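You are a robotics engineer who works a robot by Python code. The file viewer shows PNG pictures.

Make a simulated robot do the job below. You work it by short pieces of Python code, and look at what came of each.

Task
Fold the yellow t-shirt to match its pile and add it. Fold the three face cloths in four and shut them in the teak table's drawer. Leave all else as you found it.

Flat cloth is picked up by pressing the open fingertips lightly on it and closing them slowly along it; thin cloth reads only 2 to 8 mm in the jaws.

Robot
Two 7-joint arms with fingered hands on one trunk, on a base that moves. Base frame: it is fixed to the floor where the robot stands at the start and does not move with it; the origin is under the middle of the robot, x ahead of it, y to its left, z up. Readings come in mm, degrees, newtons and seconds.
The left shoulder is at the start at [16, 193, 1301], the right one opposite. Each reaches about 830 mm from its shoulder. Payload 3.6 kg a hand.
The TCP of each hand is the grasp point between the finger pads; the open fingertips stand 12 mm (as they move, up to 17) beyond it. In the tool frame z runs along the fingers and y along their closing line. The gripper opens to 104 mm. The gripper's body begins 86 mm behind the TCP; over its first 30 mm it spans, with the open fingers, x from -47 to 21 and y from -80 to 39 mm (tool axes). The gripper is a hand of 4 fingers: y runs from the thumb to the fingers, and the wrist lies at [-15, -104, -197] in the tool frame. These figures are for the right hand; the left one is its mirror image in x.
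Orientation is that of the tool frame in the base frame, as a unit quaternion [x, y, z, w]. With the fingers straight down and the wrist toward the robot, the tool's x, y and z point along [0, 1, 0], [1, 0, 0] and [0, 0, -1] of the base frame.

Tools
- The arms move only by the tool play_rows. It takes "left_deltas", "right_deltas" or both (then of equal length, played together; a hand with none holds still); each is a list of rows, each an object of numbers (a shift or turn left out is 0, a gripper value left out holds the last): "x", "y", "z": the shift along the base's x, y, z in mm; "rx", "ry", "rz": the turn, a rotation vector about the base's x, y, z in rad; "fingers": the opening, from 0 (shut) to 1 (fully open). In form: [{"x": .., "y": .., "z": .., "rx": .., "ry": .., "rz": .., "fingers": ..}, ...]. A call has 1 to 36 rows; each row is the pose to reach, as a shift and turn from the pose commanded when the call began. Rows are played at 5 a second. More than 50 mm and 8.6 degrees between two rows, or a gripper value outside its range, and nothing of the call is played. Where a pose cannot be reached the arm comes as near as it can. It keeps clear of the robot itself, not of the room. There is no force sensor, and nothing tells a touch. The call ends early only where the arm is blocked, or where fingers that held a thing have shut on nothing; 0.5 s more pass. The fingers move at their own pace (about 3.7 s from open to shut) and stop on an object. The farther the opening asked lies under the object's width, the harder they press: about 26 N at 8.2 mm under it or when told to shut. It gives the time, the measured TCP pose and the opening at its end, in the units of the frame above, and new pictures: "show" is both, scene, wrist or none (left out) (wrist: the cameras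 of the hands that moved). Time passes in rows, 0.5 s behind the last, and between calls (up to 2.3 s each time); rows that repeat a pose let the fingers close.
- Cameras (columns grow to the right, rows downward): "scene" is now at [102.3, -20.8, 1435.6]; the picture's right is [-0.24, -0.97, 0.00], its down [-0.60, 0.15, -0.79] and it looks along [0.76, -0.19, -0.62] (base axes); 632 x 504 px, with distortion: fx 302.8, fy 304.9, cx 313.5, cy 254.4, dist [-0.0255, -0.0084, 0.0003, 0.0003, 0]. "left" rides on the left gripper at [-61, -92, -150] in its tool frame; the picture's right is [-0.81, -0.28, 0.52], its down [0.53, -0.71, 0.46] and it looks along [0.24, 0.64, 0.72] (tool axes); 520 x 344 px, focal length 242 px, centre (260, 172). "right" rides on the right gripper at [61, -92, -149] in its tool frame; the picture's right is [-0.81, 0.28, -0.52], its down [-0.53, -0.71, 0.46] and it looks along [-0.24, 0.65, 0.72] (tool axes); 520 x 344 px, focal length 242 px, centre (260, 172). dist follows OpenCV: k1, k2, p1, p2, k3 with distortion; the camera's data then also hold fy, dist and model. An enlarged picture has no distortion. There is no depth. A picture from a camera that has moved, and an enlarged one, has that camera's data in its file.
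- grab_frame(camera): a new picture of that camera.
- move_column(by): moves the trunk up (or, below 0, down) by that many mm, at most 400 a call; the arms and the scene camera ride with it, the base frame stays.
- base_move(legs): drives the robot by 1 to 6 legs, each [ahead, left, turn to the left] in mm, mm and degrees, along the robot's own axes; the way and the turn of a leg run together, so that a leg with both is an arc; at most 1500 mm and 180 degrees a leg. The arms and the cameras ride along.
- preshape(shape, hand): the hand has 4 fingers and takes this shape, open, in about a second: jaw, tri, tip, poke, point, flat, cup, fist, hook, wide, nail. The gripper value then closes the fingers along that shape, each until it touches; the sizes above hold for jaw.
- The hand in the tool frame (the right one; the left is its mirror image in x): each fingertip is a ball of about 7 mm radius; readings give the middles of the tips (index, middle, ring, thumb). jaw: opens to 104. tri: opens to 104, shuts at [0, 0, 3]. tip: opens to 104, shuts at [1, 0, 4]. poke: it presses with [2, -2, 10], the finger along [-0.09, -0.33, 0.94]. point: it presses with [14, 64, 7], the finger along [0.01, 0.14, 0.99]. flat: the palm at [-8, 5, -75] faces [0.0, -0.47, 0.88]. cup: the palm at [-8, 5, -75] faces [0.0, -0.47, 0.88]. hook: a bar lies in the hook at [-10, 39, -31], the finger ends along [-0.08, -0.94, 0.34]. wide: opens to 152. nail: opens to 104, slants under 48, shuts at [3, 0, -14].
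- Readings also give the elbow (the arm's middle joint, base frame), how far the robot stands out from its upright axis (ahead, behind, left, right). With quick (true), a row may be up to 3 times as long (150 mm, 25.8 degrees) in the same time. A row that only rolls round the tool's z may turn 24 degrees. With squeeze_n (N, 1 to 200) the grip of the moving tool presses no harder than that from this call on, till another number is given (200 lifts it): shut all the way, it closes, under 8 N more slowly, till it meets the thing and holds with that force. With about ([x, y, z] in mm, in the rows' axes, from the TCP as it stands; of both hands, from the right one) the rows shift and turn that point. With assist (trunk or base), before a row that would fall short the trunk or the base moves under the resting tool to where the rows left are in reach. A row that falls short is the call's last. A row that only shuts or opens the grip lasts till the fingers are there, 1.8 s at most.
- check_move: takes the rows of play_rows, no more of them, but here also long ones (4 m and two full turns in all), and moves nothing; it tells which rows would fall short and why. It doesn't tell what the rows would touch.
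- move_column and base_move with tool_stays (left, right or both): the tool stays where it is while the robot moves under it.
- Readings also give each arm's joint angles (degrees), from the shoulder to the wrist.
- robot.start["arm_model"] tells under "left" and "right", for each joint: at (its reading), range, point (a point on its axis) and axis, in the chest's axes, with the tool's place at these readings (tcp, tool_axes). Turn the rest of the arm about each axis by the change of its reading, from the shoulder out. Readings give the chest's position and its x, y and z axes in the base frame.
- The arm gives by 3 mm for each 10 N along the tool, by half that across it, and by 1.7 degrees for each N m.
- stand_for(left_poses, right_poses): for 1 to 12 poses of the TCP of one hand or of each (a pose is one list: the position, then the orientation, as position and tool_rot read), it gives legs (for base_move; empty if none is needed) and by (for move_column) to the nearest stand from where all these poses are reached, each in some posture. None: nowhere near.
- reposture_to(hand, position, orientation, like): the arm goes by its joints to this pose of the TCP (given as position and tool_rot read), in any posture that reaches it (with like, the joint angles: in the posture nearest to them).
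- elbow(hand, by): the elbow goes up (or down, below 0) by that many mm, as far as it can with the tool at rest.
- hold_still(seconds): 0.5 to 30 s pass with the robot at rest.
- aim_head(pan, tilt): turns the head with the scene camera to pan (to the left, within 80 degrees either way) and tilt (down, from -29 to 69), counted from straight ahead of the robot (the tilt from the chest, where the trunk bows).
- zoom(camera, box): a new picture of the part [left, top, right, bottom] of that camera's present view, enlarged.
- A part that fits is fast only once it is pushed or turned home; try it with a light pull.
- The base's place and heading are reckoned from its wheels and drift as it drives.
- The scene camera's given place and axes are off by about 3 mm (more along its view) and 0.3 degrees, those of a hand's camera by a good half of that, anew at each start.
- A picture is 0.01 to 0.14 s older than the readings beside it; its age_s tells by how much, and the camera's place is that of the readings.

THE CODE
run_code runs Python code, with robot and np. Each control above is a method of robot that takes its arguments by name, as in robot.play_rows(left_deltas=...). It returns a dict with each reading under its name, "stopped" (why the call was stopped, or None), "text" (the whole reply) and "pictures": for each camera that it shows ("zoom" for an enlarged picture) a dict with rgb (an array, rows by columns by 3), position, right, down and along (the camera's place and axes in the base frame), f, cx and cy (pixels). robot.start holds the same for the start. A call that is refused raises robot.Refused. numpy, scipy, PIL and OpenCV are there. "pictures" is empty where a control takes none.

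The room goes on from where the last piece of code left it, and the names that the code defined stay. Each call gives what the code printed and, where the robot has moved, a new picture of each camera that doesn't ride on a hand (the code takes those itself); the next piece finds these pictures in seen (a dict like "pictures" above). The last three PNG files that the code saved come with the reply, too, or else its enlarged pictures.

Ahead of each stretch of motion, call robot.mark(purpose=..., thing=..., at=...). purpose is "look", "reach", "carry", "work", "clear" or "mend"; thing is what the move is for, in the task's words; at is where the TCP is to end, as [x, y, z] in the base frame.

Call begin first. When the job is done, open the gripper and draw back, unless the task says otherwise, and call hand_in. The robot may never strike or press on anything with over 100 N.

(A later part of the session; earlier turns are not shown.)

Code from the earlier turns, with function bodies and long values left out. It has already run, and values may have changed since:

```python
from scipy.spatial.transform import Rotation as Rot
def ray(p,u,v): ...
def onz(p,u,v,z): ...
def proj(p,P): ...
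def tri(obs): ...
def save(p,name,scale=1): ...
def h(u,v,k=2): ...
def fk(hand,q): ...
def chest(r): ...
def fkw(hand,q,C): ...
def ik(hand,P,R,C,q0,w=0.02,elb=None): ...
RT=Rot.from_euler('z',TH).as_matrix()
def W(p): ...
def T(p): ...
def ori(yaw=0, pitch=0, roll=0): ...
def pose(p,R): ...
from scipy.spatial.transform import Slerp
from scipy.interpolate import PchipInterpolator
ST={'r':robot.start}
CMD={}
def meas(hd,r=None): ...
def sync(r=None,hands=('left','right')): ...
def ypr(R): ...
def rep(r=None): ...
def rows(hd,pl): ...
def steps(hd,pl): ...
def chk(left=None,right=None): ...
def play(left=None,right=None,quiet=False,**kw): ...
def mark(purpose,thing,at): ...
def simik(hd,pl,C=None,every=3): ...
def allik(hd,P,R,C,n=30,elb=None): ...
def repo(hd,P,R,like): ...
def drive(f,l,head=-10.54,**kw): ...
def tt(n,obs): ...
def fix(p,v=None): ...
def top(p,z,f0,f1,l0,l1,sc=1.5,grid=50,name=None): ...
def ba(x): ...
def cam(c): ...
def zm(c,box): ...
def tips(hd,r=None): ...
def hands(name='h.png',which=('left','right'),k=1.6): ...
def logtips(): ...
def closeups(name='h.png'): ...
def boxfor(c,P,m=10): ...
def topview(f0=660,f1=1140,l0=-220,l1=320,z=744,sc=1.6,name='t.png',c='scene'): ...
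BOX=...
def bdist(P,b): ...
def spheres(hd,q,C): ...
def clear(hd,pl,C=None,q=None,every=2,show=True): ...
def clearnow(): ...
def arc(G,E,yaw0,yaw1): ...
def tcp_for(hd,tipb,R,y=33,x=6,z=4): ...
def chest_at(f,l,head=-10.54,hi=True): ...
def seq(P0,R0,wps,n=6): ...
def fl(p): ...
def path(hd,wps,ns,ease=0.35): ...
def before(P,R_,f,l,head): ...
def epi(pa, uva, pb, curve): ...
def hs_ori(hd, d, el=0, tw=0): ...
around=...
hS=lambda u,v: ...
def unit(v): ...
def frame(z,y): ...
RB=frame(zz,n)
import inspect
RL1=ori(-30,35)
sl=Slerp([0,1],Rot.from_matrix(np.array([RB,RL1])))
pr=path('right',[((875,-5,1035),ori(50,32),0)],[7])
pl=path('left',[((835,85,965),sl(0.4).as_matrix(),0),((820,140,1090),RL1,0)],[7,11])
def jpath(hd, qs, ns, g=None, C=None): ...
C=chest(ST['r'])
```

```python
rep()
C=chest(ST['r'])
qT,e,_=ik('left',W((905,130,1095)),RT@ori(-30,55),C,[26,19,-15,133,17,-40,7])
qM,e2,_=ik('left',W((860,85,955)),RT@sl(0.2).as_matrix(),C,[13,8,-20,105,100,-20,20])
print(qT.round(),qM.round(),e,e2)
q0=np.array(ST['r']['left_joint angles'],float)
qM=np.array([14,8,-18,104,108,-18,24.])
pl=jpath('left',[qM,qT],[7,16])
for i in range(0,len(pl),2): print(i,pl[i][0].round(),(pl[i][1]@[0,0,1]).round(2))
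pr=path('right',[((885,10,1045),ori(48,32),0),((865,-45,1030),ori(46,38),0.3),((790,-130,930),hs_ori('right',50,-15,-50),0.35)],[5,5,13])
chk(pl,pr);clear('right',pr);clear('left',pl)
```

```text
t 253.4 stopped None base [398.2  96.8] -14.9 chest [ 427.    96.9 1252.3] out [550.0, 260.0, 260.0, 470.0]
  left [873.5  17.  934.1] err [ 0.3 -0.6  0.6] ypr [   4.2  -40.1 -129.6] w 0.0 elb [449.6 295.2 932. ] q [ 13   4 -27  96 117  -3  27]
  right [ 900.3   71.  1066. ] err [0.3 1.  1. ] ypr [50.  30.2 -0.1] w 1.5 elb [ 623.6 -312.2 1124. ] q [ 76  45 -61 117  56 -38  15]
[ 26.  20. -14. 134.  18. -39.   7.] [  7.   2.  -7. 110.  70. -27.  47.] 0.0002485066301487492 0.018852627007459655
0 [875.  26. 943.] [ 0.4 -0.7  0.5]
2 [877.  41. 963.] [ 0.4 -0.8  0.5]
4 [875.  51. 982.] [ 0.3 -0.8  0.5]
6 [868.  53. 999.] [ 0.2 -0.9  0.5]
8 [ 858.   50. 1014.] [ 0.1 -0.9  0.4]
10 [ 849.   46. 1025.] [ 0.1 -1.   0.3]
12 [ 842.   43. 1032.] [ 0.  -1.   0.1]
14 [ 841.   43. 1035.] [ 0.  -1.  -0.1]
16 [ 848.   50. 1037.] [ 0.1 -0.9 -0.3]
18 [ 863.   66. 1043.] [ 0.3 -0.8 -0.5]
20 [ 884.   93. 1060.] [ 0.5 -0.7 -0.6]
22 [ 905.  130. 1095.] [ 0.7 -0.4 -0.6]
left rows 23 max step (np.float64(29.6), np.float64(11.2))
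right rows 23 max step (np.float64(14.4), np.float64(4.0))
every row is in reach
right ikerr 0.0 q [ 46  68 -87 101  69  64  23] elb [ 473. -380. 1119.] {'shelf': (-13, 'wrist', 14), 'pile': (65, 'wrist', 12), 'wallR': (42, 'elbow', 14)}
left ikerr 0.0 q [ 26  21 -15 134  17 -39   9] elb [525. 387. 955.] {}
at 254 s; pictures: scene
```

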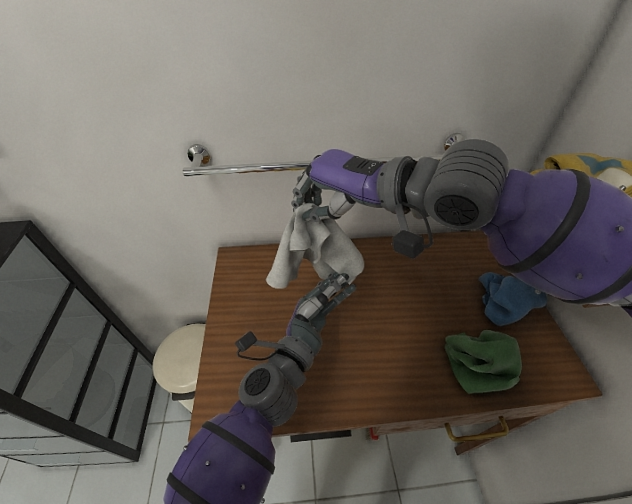

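```python
def Tq(hd,q,C=None):
    p,Rr,pts=fkw(hd,q,C or chest(ST['r']));return T(p),RT.T@Rr,T(pts[3])
for P_,R_ in [((800,-50,890),ori(35,60)),((800,-50,890),ori(30,50,-30)),((800,-50,890),ori(30,50,30)),((800,-30,900),ori(25,45,0))]:
    q,e,pts=ik('right',W(P_),RT@R_,C,[10,15,-10,110,20,-20,0]);print(q.round(),round(e,1),T(pts[3]),'back',(R_@[0,.8,-.6]).round(2))
qR,e,_=ik('right',W((800,-40,890)),RT@ori(28,50),C,[10,15,-10,110,20,-20,0])
qR1,e,_=ik('right',W((872,-5,1030)),RT@ori(42,34),C,[60,42,-50,122,50,-38,15])
print(qR1.round(),Tq('right',qR1)[2])
pr=jpath('right',[qR1,qR],[9,17],g=[0,0.35])
for i in range(0,len(pr),3): print(i,pr[i][0].round(),(pr[i][1]@[0,0,1]).round(2))
chk(None,pr);clear('right',pr)
```

```text
[  6.  44. -27. 106.  14.  26.  16.] 0.0 [ 383.2 -299.8 1011.8] back [-0.1 -0.1  1. ]
[-11.   5.  -9. 119.   1.   3. -20.] 0.0 [ 295.7 -110.5  963.3] back [-0.1  0.3  0.9]
[ 30.  57. -49.  96.   5.  36.  57.] 0.0 [ 462.6 -348.  1061.1] back [ 0.2 -0.2  0.9]
[ -1.  31. -16. 124.  22. -10.  -1.] 0.0 [ 346.3 -245.2  983. ] back [0.1 0.1 1. ]
[ 53.  56. -44. 125.  47. -31.  16.] [ 533.5 -350.9 1093.5]
0 [ 897.   57. 1062.] [ 0.3  0.4 -0.9]
3 [ 886.   25. 1052.] [ 0.4  0.4 -0.8]
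6 [ 876.    3. 1040.] [ 0.4  0.4 -0.8]
9 [ 870.   -9. 1023.] [ 0.4  0.4 -0.8]
12 [ 864.  -16. 1005.] [ 0.5  0.4 -0.8]
15 [856. -22. 986.] [ 0.5  0.4 -0.8]
18 [846. -26. 965.] [ 0.6  0.4 -0.7]
21 [832. -31. 938.] [ 0.6  0.4 -0.7]
24 [810. -38. 904.] [ 0.7  0.4 -0.7]
right rows 26 max step (np.float64(17.3), np.float64(1.8))
every row is in reach
right ikerr 0.0 q [  0  37 -19 117   7   4  18] elb [ 356. -272.  997.] {'shelf': (41, 'fore', 14)}
at 254 s; pictures: scene
```

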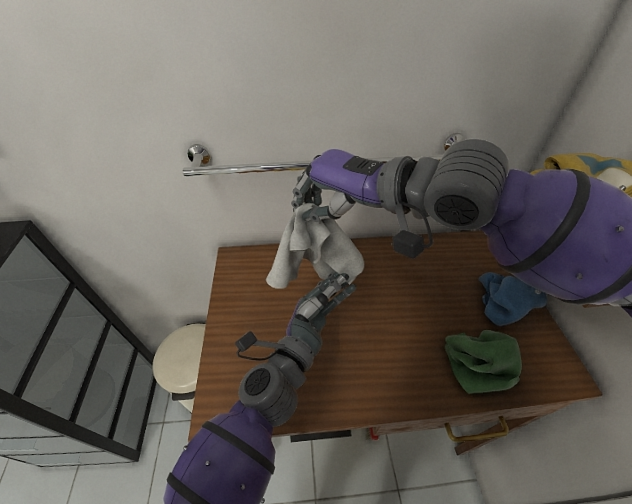

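```python
plj=jpath('left',[np.array([14,8,-18,104,108,-18,24.]),qT],[7,22])
plp=path('left',[((860,85,965),None,0),((875,125,1040),None,0),((905,130,1095),None,0)],[7,11,11])
PL=[(a[0],b[1],0.0) for a,b in zip(plp,plj)]
prj=jpath('right',[qR1,qR],[7,22],g=[0,0])
PR=[(p_,R_,0.0 if i<7 else min(0.35,0.12*(i-6))) for i,(p_,R_,g) in enumerate(prj)]
t_=chk(PL,PR);clear('left',PL)
print([round(float(np.linalg.norm(a[0]-b[0]))) for a,b in zip(PL,PR)])
if 'every row' in t_ and steps('left',PL)[1]<=8.6:
    mark('work','white face cloth',PL[-1][0])
    play(PL[:7],PR[:7]);hands();save(around('scene',(870,40,980),170),'s.png',1.3)
```

```text
left rows 29 max step (np.float64(12.6), np.float64(8.0))
right rows 29 max step (np.float64(15.7), np.float64(1.8))
every row is in reach
left ikerr 0.0 q [ 25  19 -14 134  18 -40   6] elb [522. 377. 952.] {}
[129, 117, 109, 106, 108, 110, 112, 113, 115, 120, 125, 133, 141, 150, 159, 168, 177, 186, 194, 203, 212, 222, 231, 240, 250, 260, 269, 278, 286]
t 256.1 stopped None base [398.2  96.8] -14.9 chest [ 426.8   97.  1252.7] out [520.0, 260.0, 280.0, 520.0]
  left [861.2  84.  966.3] err [ 1.2 -1.   1.3] ypr [   3.5  -20.5 -119.4] w 0.0 elb [440.3 323.  935. ] q [ 11   7 -12 100 119 -26  12]
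  right [ 871.    -4.8 1030.7] err [-0.9  0.8  1.2] ypr [42.1 33.8  0.1] w 1.1 elb [ 540.  -360.3 1117. ] q [ 60  59 -53 126  43 -28  24]
at 257 s; pictures: scene, h.png, s.png
```

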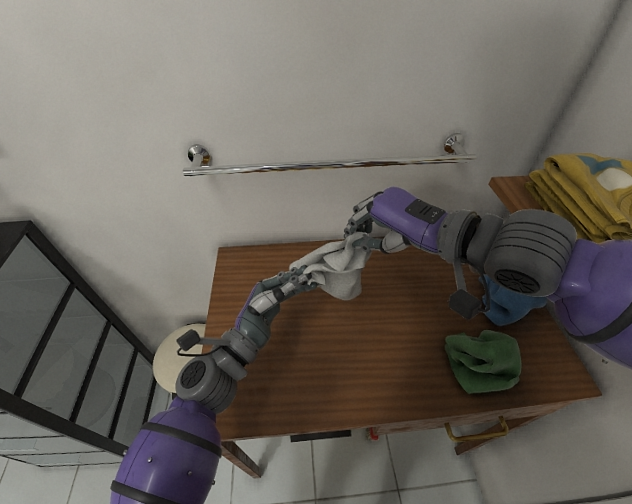

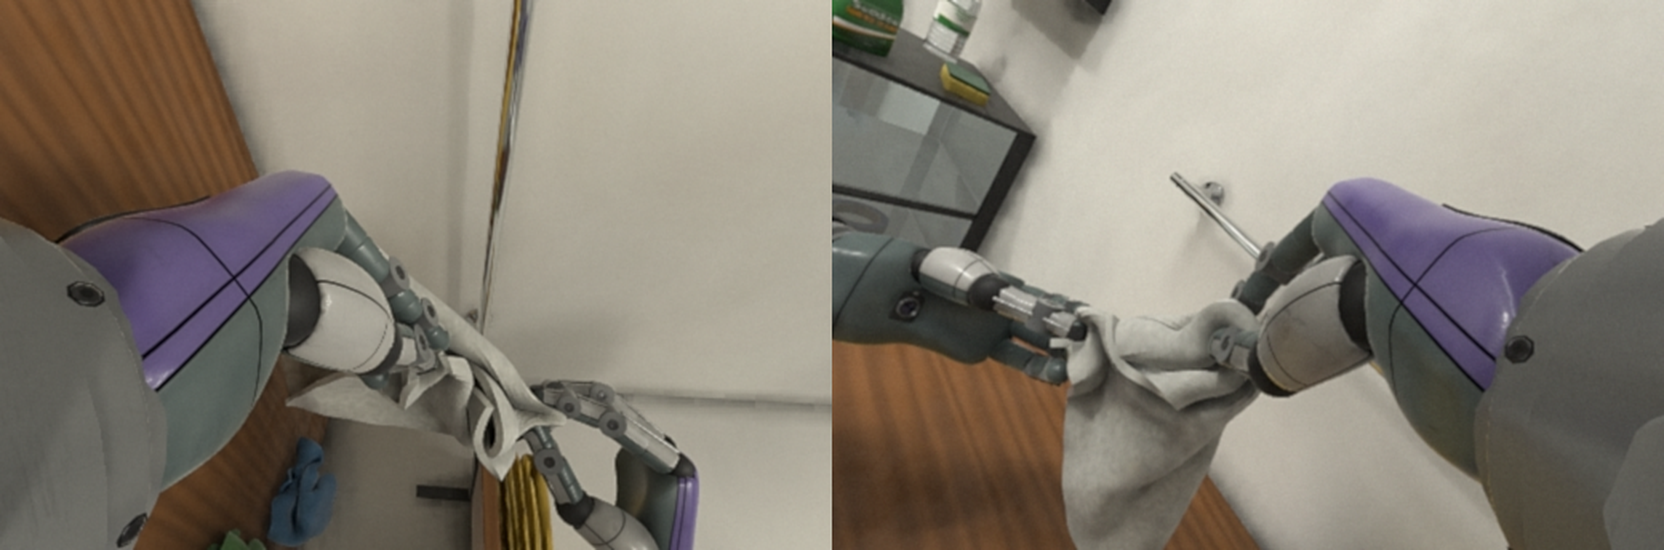

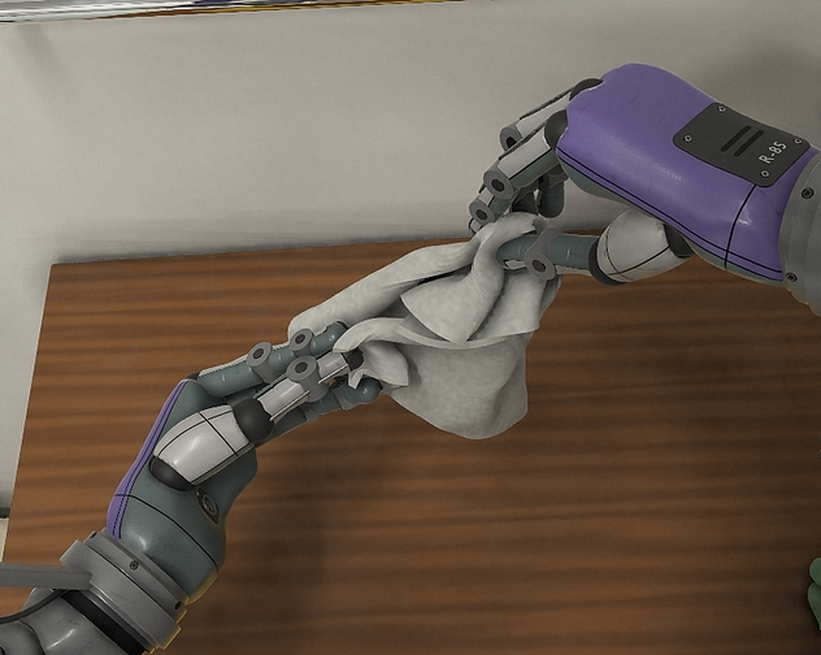

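```python
play(PL[7:],PR[7:]);hands();save(around('scene',(900,120,930),210),'s.png',1.4)
```

```text
t 262.5 stopped None base [398.2  96.8] -14.9 chest [ 427.    96.8 1252.3] out [530.0, 260.0, 370.0, 450.0]
  left [ 905.6  128.9 1096. ] err [ 0.6 -1.1  1. ] ypr [-30.1  54.9   0.3] w 0.0 elb [530.4 396.7 960. ] q [ 27  23 -17 134  14 -39  13]
  right [799.8 -39.7 890.5] err [-0.2  0.3  0.5] ypr [28.  50.3  0. ] w 37.6 elb [ 355.7 -271.5  996. ] q [  0  37 -19 117   3   4  22]
at 263 s; pictures: scene, h.png, s.png
```

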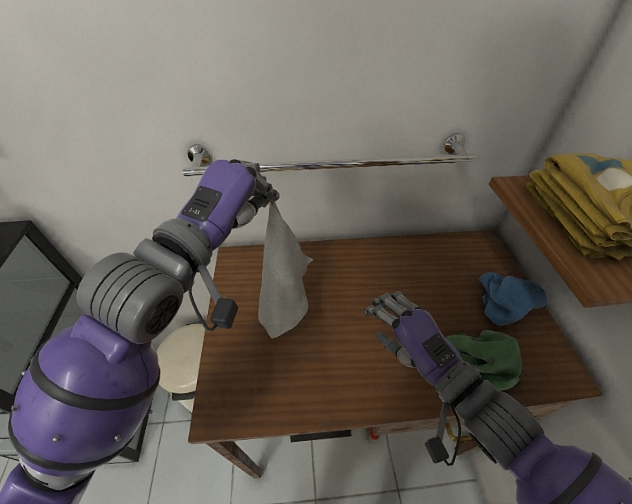

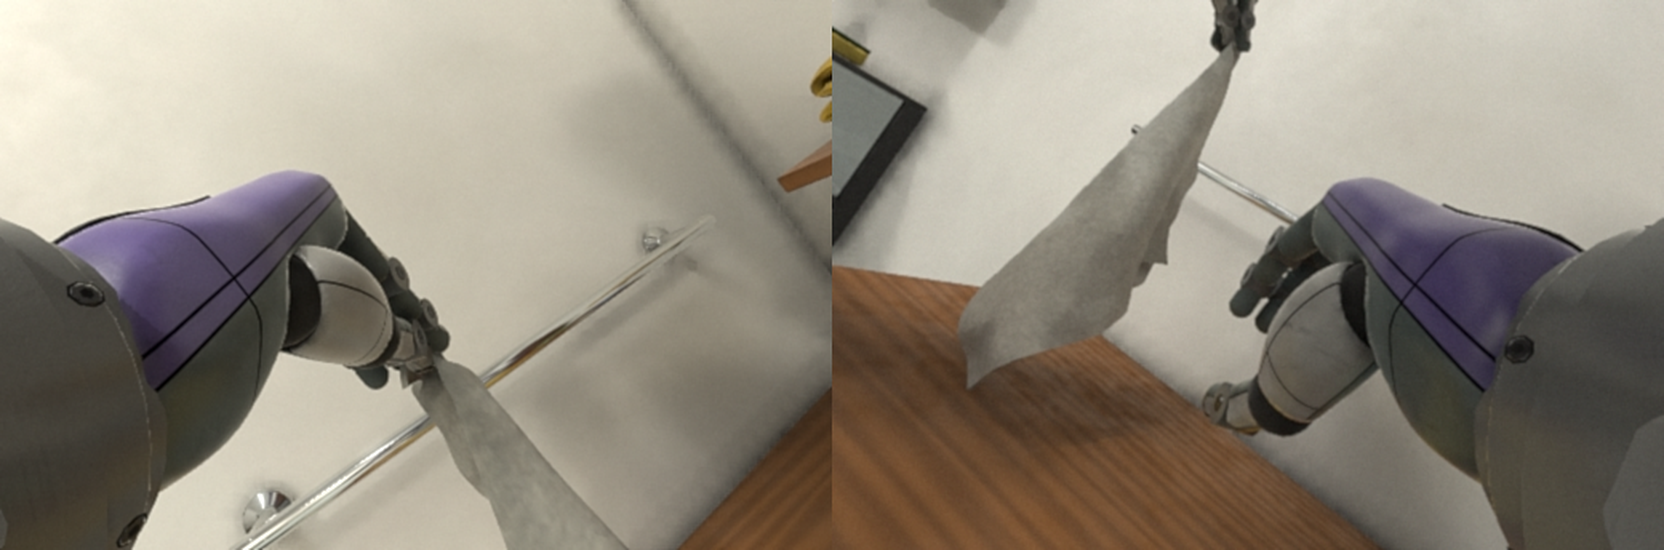

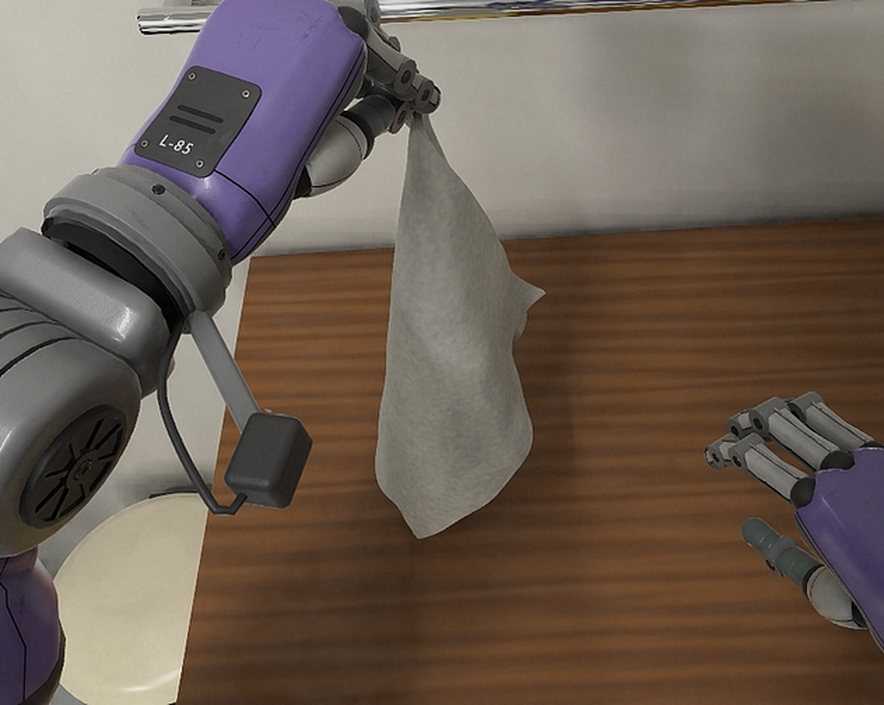

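```python
s1=zm('scene',[255,225,335,345]);r1=zm('right',[70,90,250,250])
save(s1,'s.png',2);save(r1,'h.png',2.2);print(s1['rgb'].shape,r1['rgb'].shape)
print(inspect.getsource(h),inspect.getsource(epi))
```

```text
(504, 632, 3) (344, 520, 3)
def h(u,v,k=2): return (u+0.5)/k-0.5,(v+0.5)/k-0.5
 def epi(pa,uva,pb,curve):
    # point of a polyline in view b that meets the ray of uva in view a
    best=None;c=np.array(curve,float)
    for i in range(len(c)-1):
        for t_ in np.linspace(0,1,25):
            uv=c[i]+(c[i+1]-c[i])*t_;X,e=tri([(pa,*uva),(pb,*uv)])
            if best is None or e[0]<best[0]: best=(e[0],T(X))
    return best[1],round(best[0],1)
at 265 s; pictures: s.png, h.png
```

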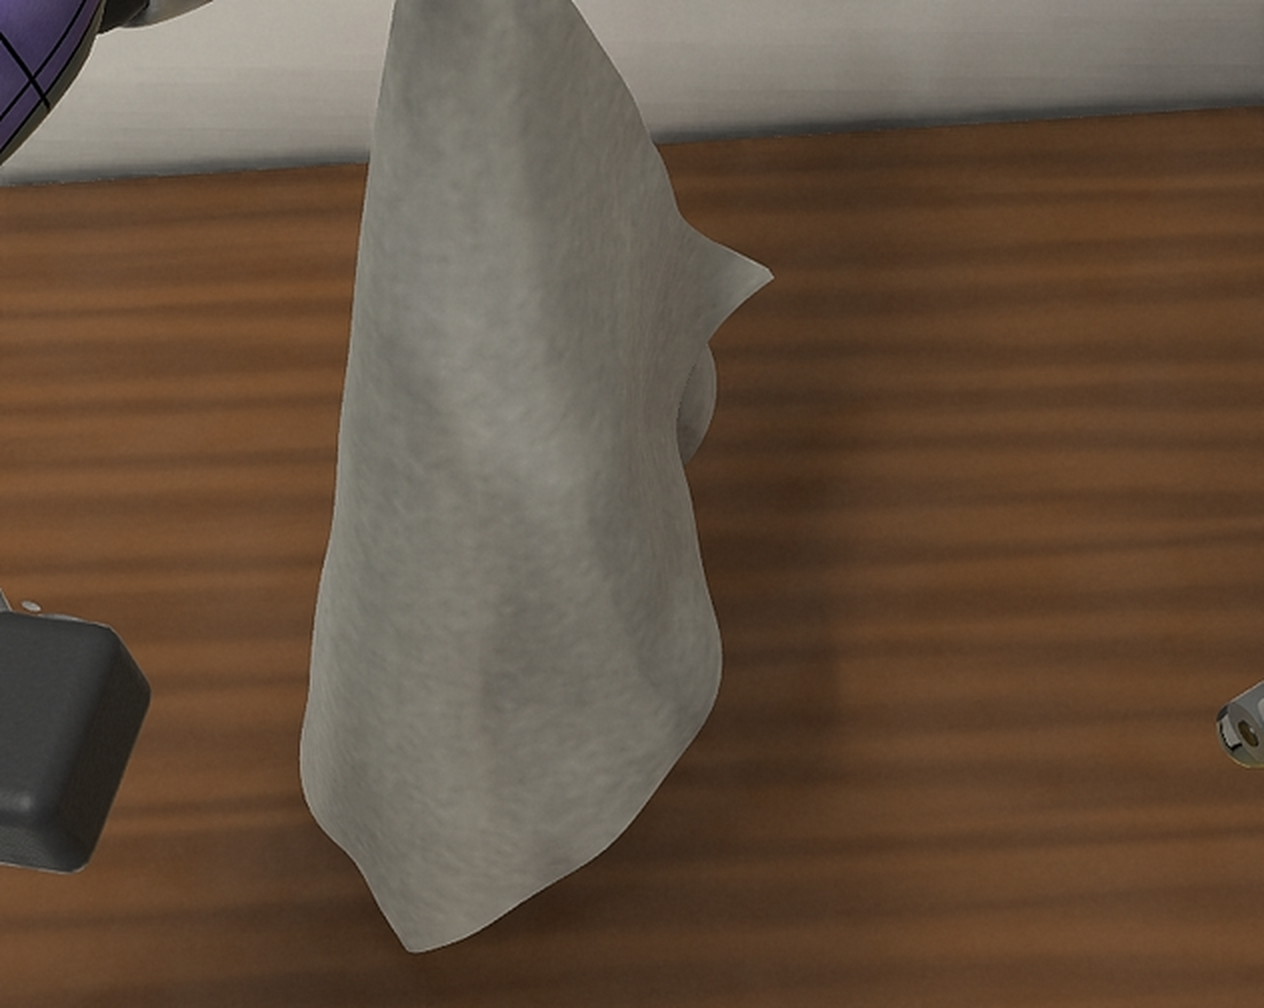

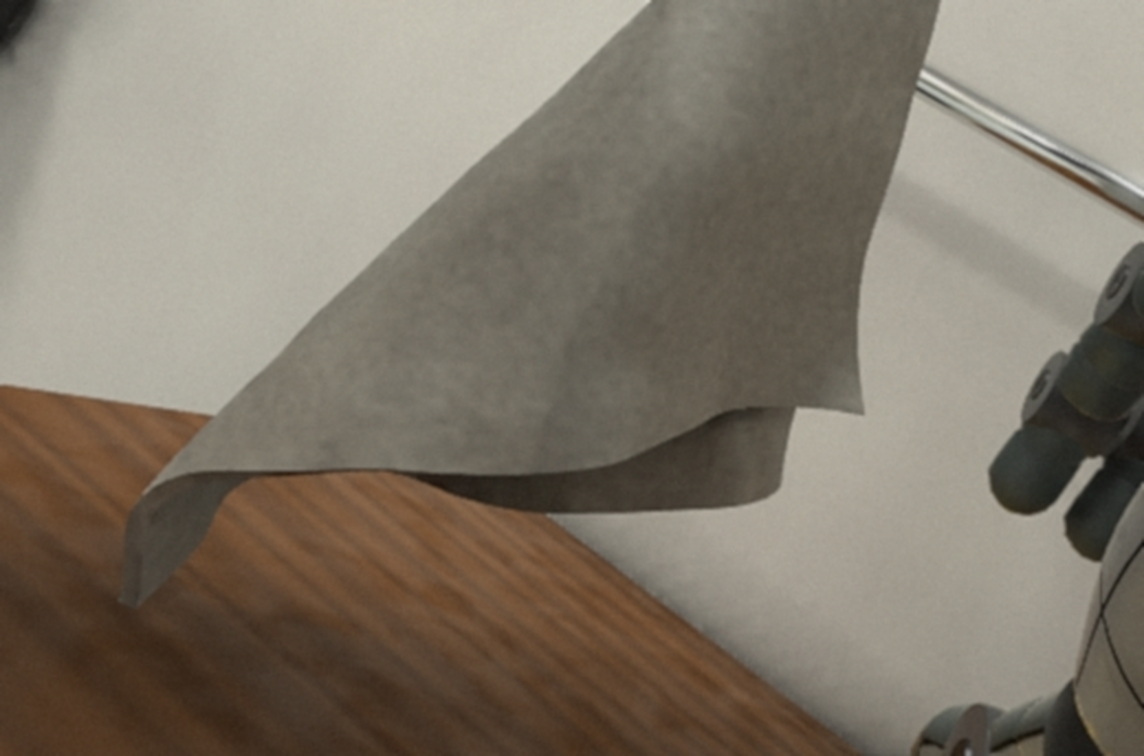

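```python
s1=zm('scene',[255,225,335,345]);r1=zm('right',[60,90,250,250])
s2=zm('scene',[255,225,335,345]);r2=zm('right',[60,90,250,250])
save(s2,'s.png',2);save(r2,'h.png',2.2)
print(np.abs(s1['rgb'].astype(int)-s2['rgb']).mean(),np.abs(r1['rgb'].astype(int)-r2['rgb']).mean())
```

```text
1.46662355167102 13.269575506857484
at 268 s; pictures: s.png, h.png
```

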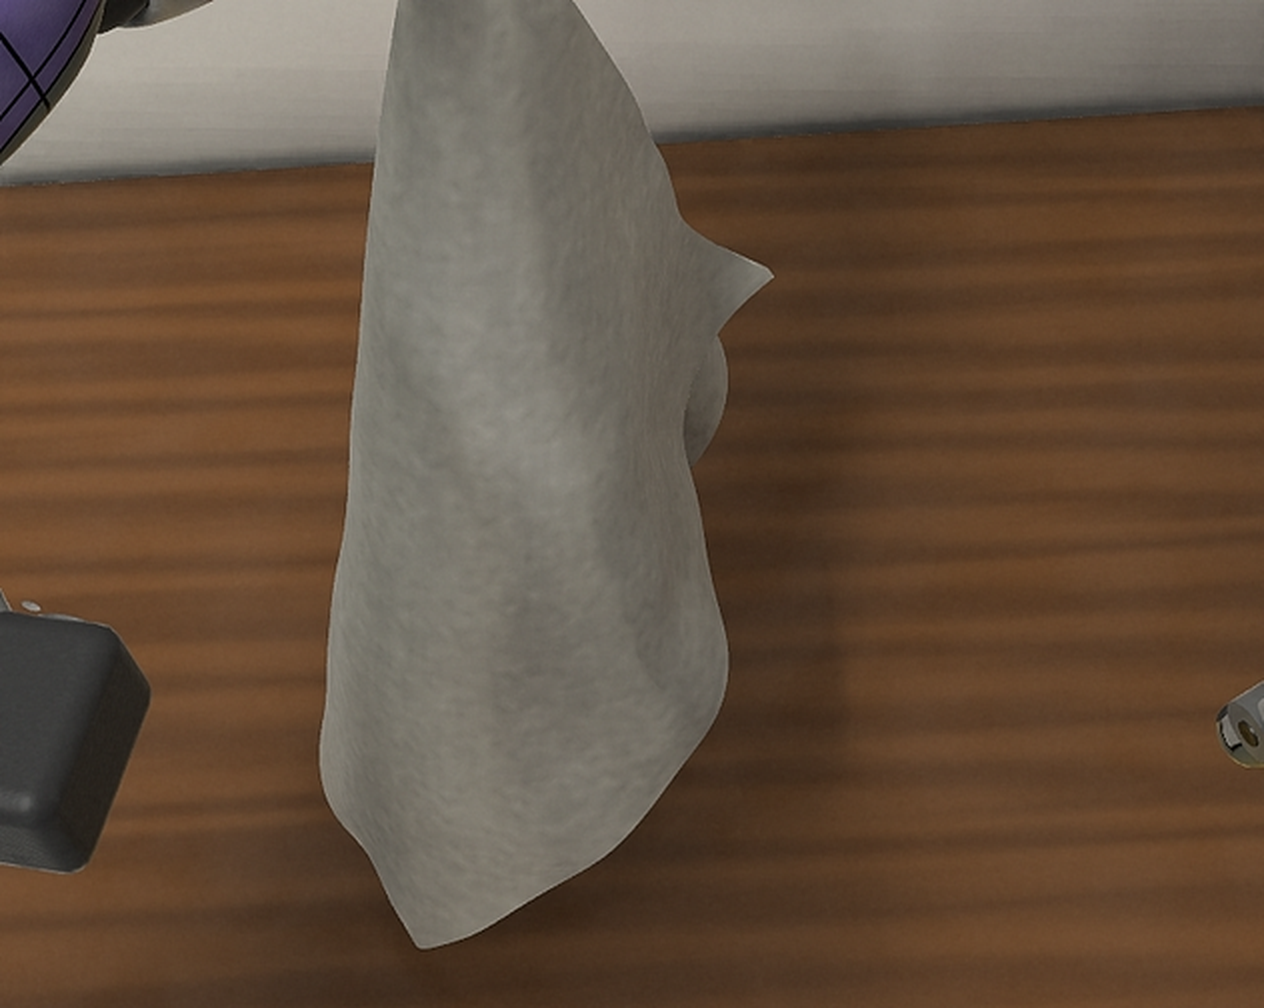

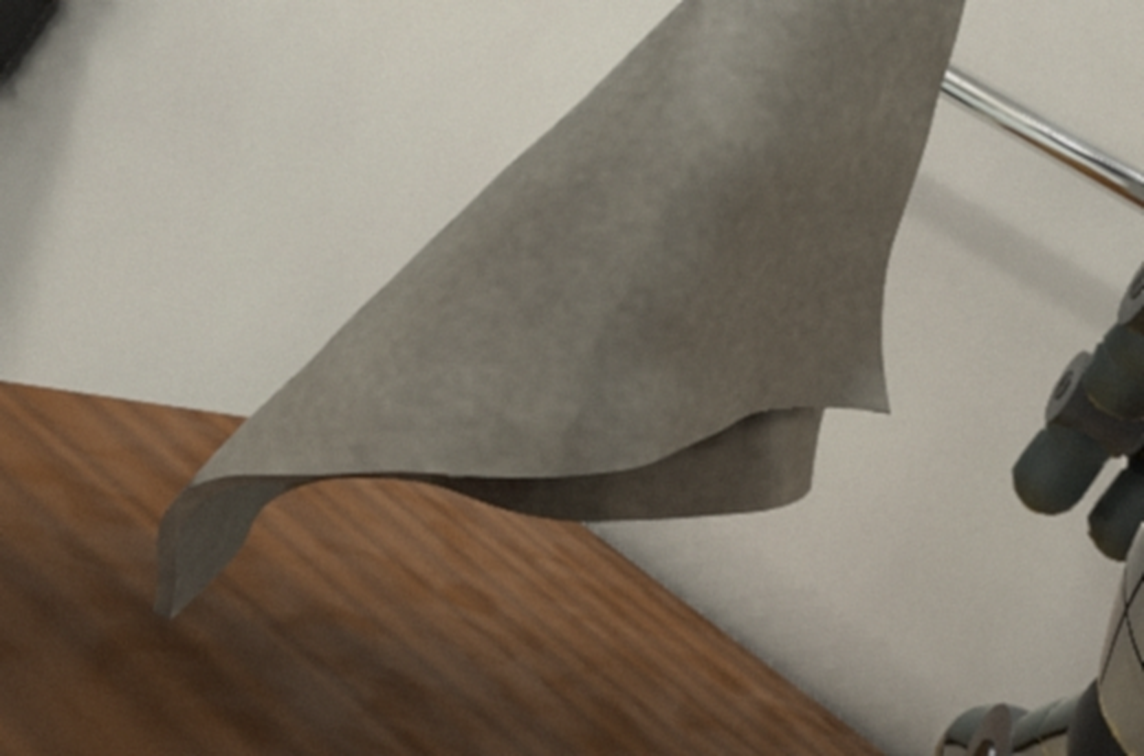

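```python
A=tt('A',[(s2,*h(773,276)),(r2,*h(888,411,2.2))])
eAB=[h(u,v,2.2) for u,v in [(888,411),(883,350),(882,290),(890,240),(915,180),(940,90),(965,0)]]
eAD=[h(u,v,2.2) for u,v in [(888,411),(825,408),(760,410),(700,438),(640,465),(540,476),(430,475),(300,473),(200,485),(165,520),(160,612)]]
for uv in [(730,248),(685,220),(665,160),(640,100),(600,35)]: print('AB',uv,epi(s2,h(*uv),r2,eAB))
for uv in [(745,303),(718,335),(695,375),(685,420),(700,520),(728,660),(620,845),(420,948)]: print('AD',uv,epi(s2,h(*uv),r2,eAD))
print(CMD['left'][0])
```

```text
A [959.7  63.1 889.9] [0.7 0.7]
AB (730, 248) (array([886.4,  75.7, 982.8]), 0.0)
AB (685, 220) (array([955.6,  83.5, 917. ]), 0.0)
AB (665, 160) (array([916.4,  87.6, 978.2]), 0.0)
AB (640, 100) (array([1025.3,   92.8,  889.2]), 0.1)
AB (600, 35) (array([1055.8,  102.7,  884.8]), 0.1)
AD (745, 303) (array([955.6,  69.8, 885.6]), 0.0)
AD (718, 335) (array([949.9,  76.7, 880.9]), 0.1)
AD (695, 375) (array([942.1,  83. , 875.5]), 0.2)
AD (685, 420) (array([931.4,  86.3, 871.2]), 0.1)
AD (700, 520) (array([908.3,  84.1, 861.4]), 0.1)
AD (728, 660) (array([875.7,  79.7, 849.7]), 0.1)
AD (620, 845) (array([842.5, 107.3, 826. ]), 0.0)
AD (420, 948) (array([844. , 158.4, 780.9]), 0.8)
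[ 905.  130. 1095.]
at 268 s; pictures: none, as the robot has not moved
```

```python
e1=unit(np.array([955.6,83.5,917])-A);e2=unit(np.array([949.9,76.7,880.9])-A);nn=unit(np.cross(e2,e1));print(e1,e2,nn)
print('C flap',tt('C',[(s2,*h(727,385)),(r2,*h(808,490,2.2))]))
PA=A+19*e1+19*e2
for yy,zv in [((0.93,0.3,-0.05),(-0.5,0.76,-0.45)),((0.95,0.25,0.0),(-0.3,0.7,-0.6)),((0.97,0.2,-0.1),(-0.3,0.8,-0.35))]:
    y_=unit(yy);z_=unit(np.array(zv)-y_*np.dot(zv,y_));RA=frame(z_,y_)
    pr=path('right',[(PA-z_*55,RA,0.24),(PA,RA,0.24)],[14,5]);print(z_.round(2),np.degrees(np.arccos(y_@nn)).round());chk(None,pr);clear('right',pr)
```

```text
[-0.1  0.6  0.8] [-0.5  0.7 -0.5] [ 0.9  0.5 -0.2]
C [957.1  73.  854. ] [2.2 2.2]
C flap [957.1  73.  854. ]
[-0.3  0.8 -0.5] 15.0
right rows 19 max step (np.float64(17.2), np.float64(5.5))
every row is in reach
right ikerr 0.0 q [ 101   20 -134   61   43   36  119] elb [ 717. -206. 1178.] {'shelf': (-9, 'fore', 6), 'pile': (41, 'fore', 8)}
[-0.2  0.8 -0.6] 19.0
right rows 19 max step (np.float64(17.0), np.float64(4.8))
every row is in reach
right ikerr 0.0 q [ 63  26 -55  74  91 -38  12] elb [ 633. -227. 1044.] {'shelf': (-3, 'fore', 10), 'pile': (66, 'fore', 12)}
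[-0.2  0.9 -0.4] 18.0
right rows 19 max step (np.float64(16.6), np.float64(5.8))
every row is in reach
right ikerr 0.0 q [  98   24 -129   66   46   30  118] elb [ 707. -223. 1167.] {'shelf': (-13, 'fore', 8), 'pile': (37, 'fore', 10)}
at 269 s; pictures: scene
```

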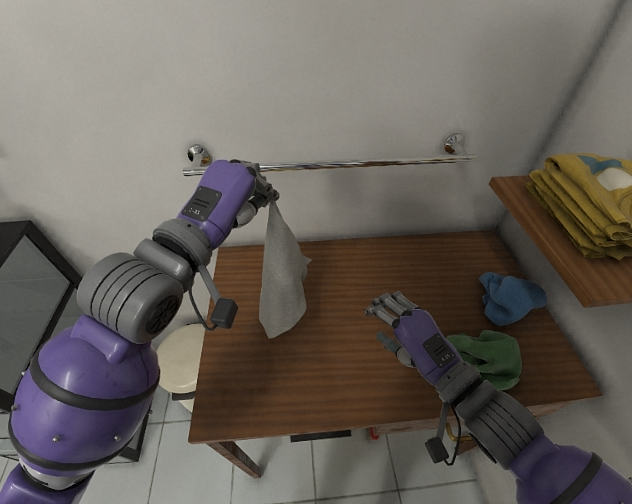

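```python
Rz=lambda a:Rot.from_euler('z',a,degrees=True).as_matrix()
L0=CMD['left'][0].copy();L1=np.array([885,160,1095.]);da=-42
y_=Rz(da)@unit((0.9,0.42,-0.12));z_=Rz(da)@unit((-0.42,0.8,-0.42));z_=unit(z_-y_*(z_@y_));RA=frame(z_,y_)
PAp=L1+Rz(da)@(PA-L0);print(PAp,z_,y_)
pl=path('left',[(L1,ori(-30+da,55),0)],[13],ease=0.9)
pr=path('right',[(PAp-z_*100,RA,0.26)],[13])
t_=chk(pl,pr);clear('right',pr);clear('left',pl)
clear('right',path('right',[(PAp-z_*100,RA,0.26),(PAp,RA,0.24)],[13,6]))
```

```text
[888.6 100.3 896. ] [ 0.2  0.9 -0.4] [ 0.9 -0.3 -0.1]
left rows 13 max step (np.float64(4.0), np.float64(3.2))
right rows 13 max step (np.float64(8.8), np.float64(6.2))
every row is in reach
right ikerr 0.0 q [ 22  29 -19 116  45 -41  63] elb [ 457. -241.  968.] {}
left ikerr 0.0 q [ 90  68 -88 108  16  30  58] elb [ 616.  555. 1196.] {}
right ikerr 0.0 q [ 25  14 -26 105  31 -38  63] elb [ 480. -164.  943.] {}
at 269 s; pictures: scene
```

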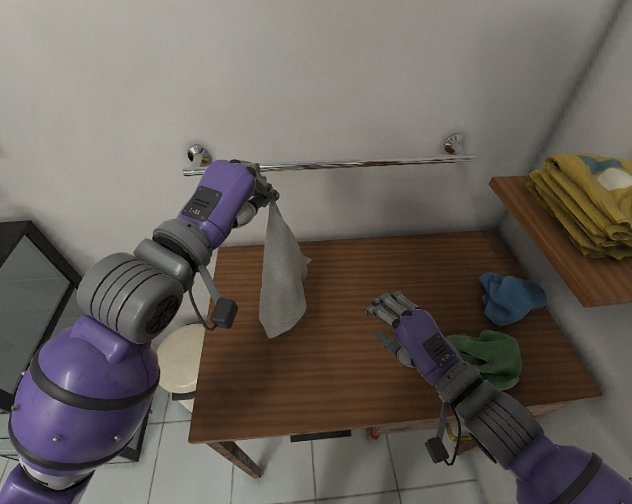

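```python
pl=path('left',[(L1,ori(-30+da,50),0)],[13],ease=0.9)
mark('reach','white face cloth',PAp)
play(pl,pr);hands()
```

```text
t 272.3 stopped None base [398.2  96.8] -14.9 chest [ 427.7   96.9 1251.5] out [530.0, 260.0, 540.0, 410.0]
  left [ 886.1  158.8 1096.1] err [ 1.1 -1.2  1.1] ypr [-72.3  50.    0.1] w 0.0 elb [ 633.2  549.1 1253. ] q [ 119   66 -120  109   32   30   49]
  right [866.8  12.8 939. ] err [-0.2  0.6  1. ] ypr [-17.  -7.  65.] w 27.7 elb [ 458.8 -246.2  971. ] q [ 22  30 -20 116  44 -40  65]
at 272 s; pictures: scene, h.png
```

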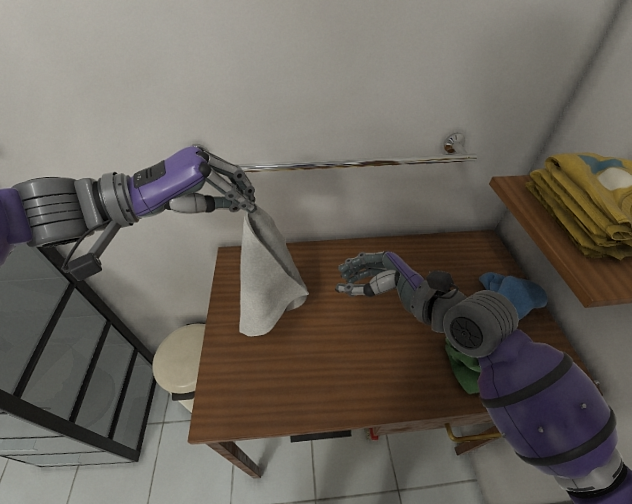

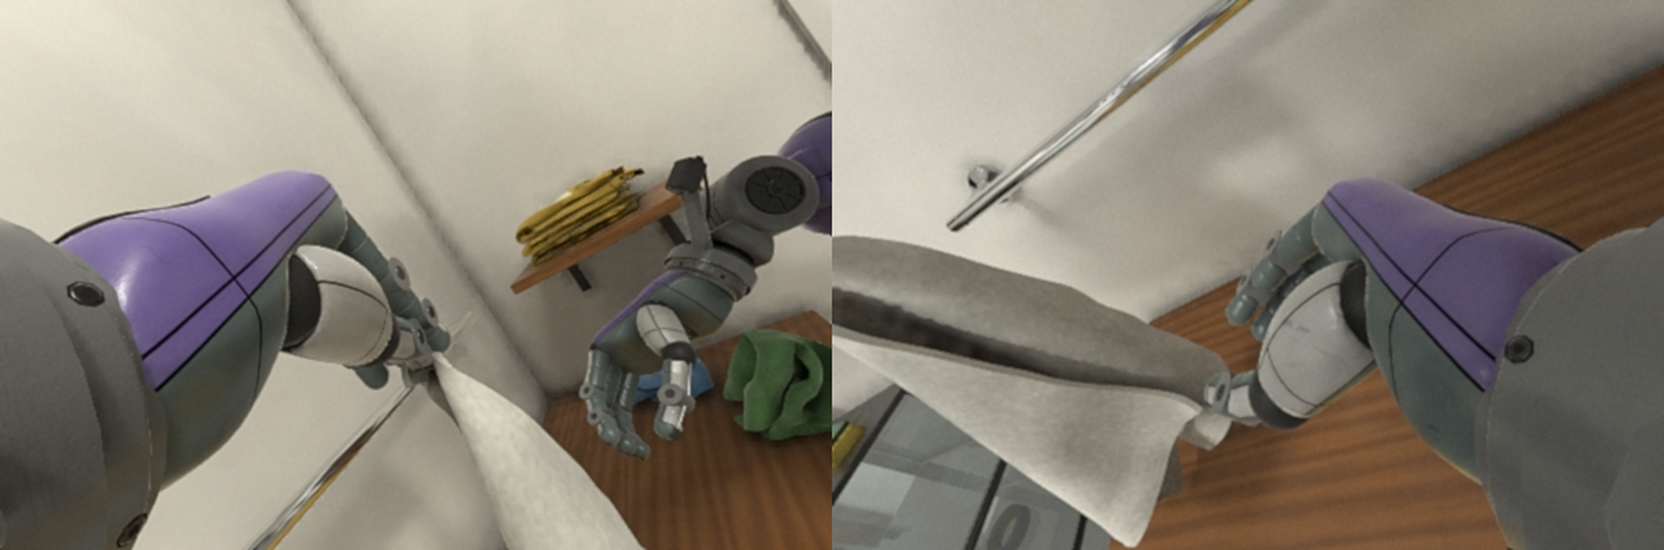

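```python
s2=around('scene',PAp,80);r2=around('right',PAp,50)
save(s2,'s.png',2);save(r2,'h.png',2.2)
```

```text
at 274 s; pictures: s.png, h.png
```

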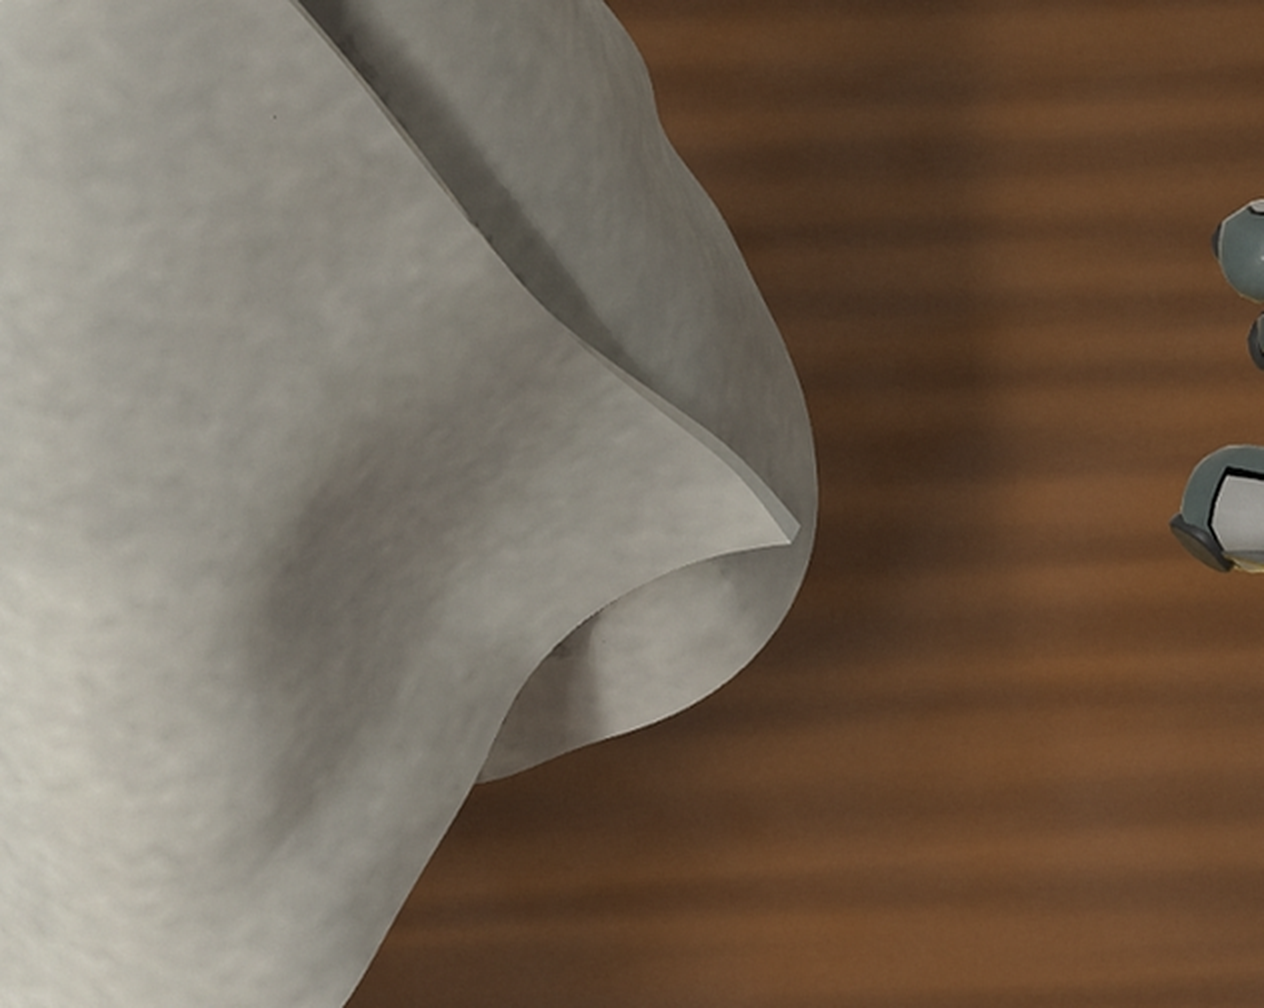

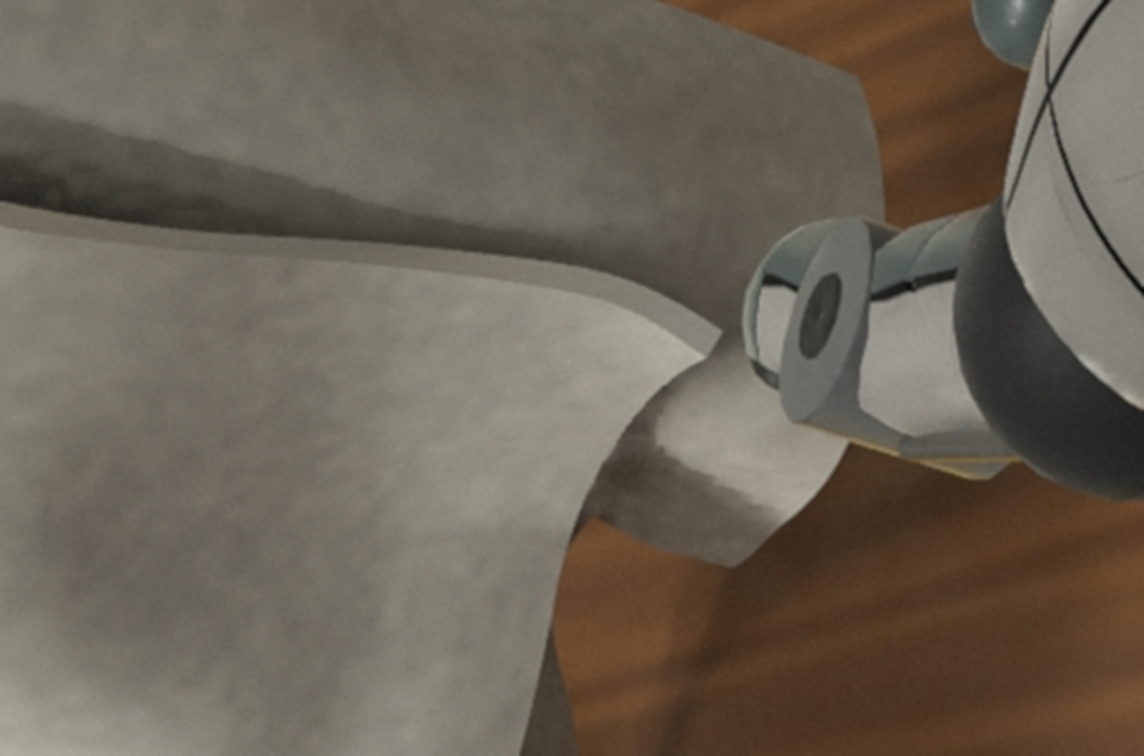

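```python
A=tt('A',[(s2,*h(795,535)),(r2,*h(713,345,2.2))])
eAB=[h(u,v,2.2) for u,v in [(713,345),(650,305),(590,282),(480,263),(300,250),(100,235),(0,217)]]
eAD=[h(u,v,2.2) for u,v in [(705,358),(660,390),(620,440),(585,505),(562,570),(550,630),(520,755)]]
eC=[h(u,v,2.2) for u,v in [(590,520),(660,548),(735,566),(790,520),(845,445),(875,330),(885,210),(858,76)]]
for uv in [(745,478),(690,422),(630,378),(560,322),(470,218),(380,105)]: print('AB',uv,epi(s2,h(*uv),r2,eAB))
for uv in [(720,555),(660,577),(600,610),(540,662),(500,730),(470,790)]: print('AD',uv,epi(s2,h(*uv),r2,eAD))
for uv in [(478,783),(600,740),(720,685),(780,620),(810,550)]: print('C',uv,epi(s2,h(*uv),r2,eC))
```

```text
A [881.3  78.5 890.1] [1.1 1.1]
AB (745, 478) (array([887.8,  85.1, 894.1]), 0.0)
AB (690, 422) (array([890.4,  92.6, 904.8]), 0.0)
AB (630, 378) (array([890.5, 100.6, 915.6]), 0.1)
AB (560, 322) (array([886.1, 109.3, 934.8]), 0.0)
AB (470, 218) (array([878. , 119. , 967.3]), 0.0)
AB (380, 105) (array([890.9, 131.2, 965.8]), 6.8)
AD (720, 555) (array([877.1,  89.4, 890.4]), 0.0)
AD (660, 577) (array([878.2,  98.3, 884.3]), 0.0)
AD (600, 610) (array([877.1, 107.3, 878.5]), 0.0)
AD (540, 662) (array([872.6, 116.5, 872.9]), 0.0)
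AD (500, 730) (array([864. , 122.7, 868.9]), 0.0)
AD (470, 790) (array([856.2, 127.4, 865.7]), 0.0)
C (478, 783) (array([888.2, 129.9, 818.9]), 1.1)
C (600, 740) (array([878. , 109.3, 842.8]), 0.0)
C (720, 685) (array([861.5,  90.5, 880.6]), 0.0)
C (780, 620) (array([854.5,  81.7, 906.1]), 0.0)
C (810, 550) (array([900.5,  75.6, 857. ]), 0.0)
at 274 s; pictures: none, as the robot has not moved
```

```python
PA=np.array([882.5,106.5,897.5]);y_=unit((0.97,-0.12,-0.18));z_=unit(np.array([0.05,0.9,-0.38]));z_=unit(z_-y_*(z_@y_));RA=frame(z_,y_)
pr=path('right',[(PA-z_*48,RA,0.22),(PA,RA,0.21)],[4,5],ease=0.6)
chk(None,pr);clear('right',pr)
mark('reach','white face cloth',PA);play(None,pr)
save(around('scene',PA,70),'s.png',1.5);save(around('right',PA,40),'h.png',1.6)
```

```text
right rows 9 max step (np.float64(16.9), np.float64(2.6))
every row is in reach
right ikerr 0.0 q [ 32  21 -31 100  51 -38  55] elb [ 511. -198.  959.] {'shelf': (68, 'fore', 0)}
t 278.2 stopped None base [398.2  96.8] -14.9 chest [ 427.4   96.9 1251.5] out [540.0, 260.0, 540.0, 360.0]
  left [ 885.9  158.9 1096.2] err [ 0.9 -1.1  1.2] ypr [-72.2  50.1   0.1] w 0.0 elb [ 633.2  549.1 1253. ] q [ 119   66 -120  109   32   30   49]
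  right [882.1 106.9 898.3] err [-0.4  0.4  0.8] ypr [ -7.  -10.5  66.9] w 23.6 elb [ 512.4 -200.7  960. ] q [ 33  21 -32 100  51 -38  56]
at 279 s; pictures: scene, s.png, h.png
```

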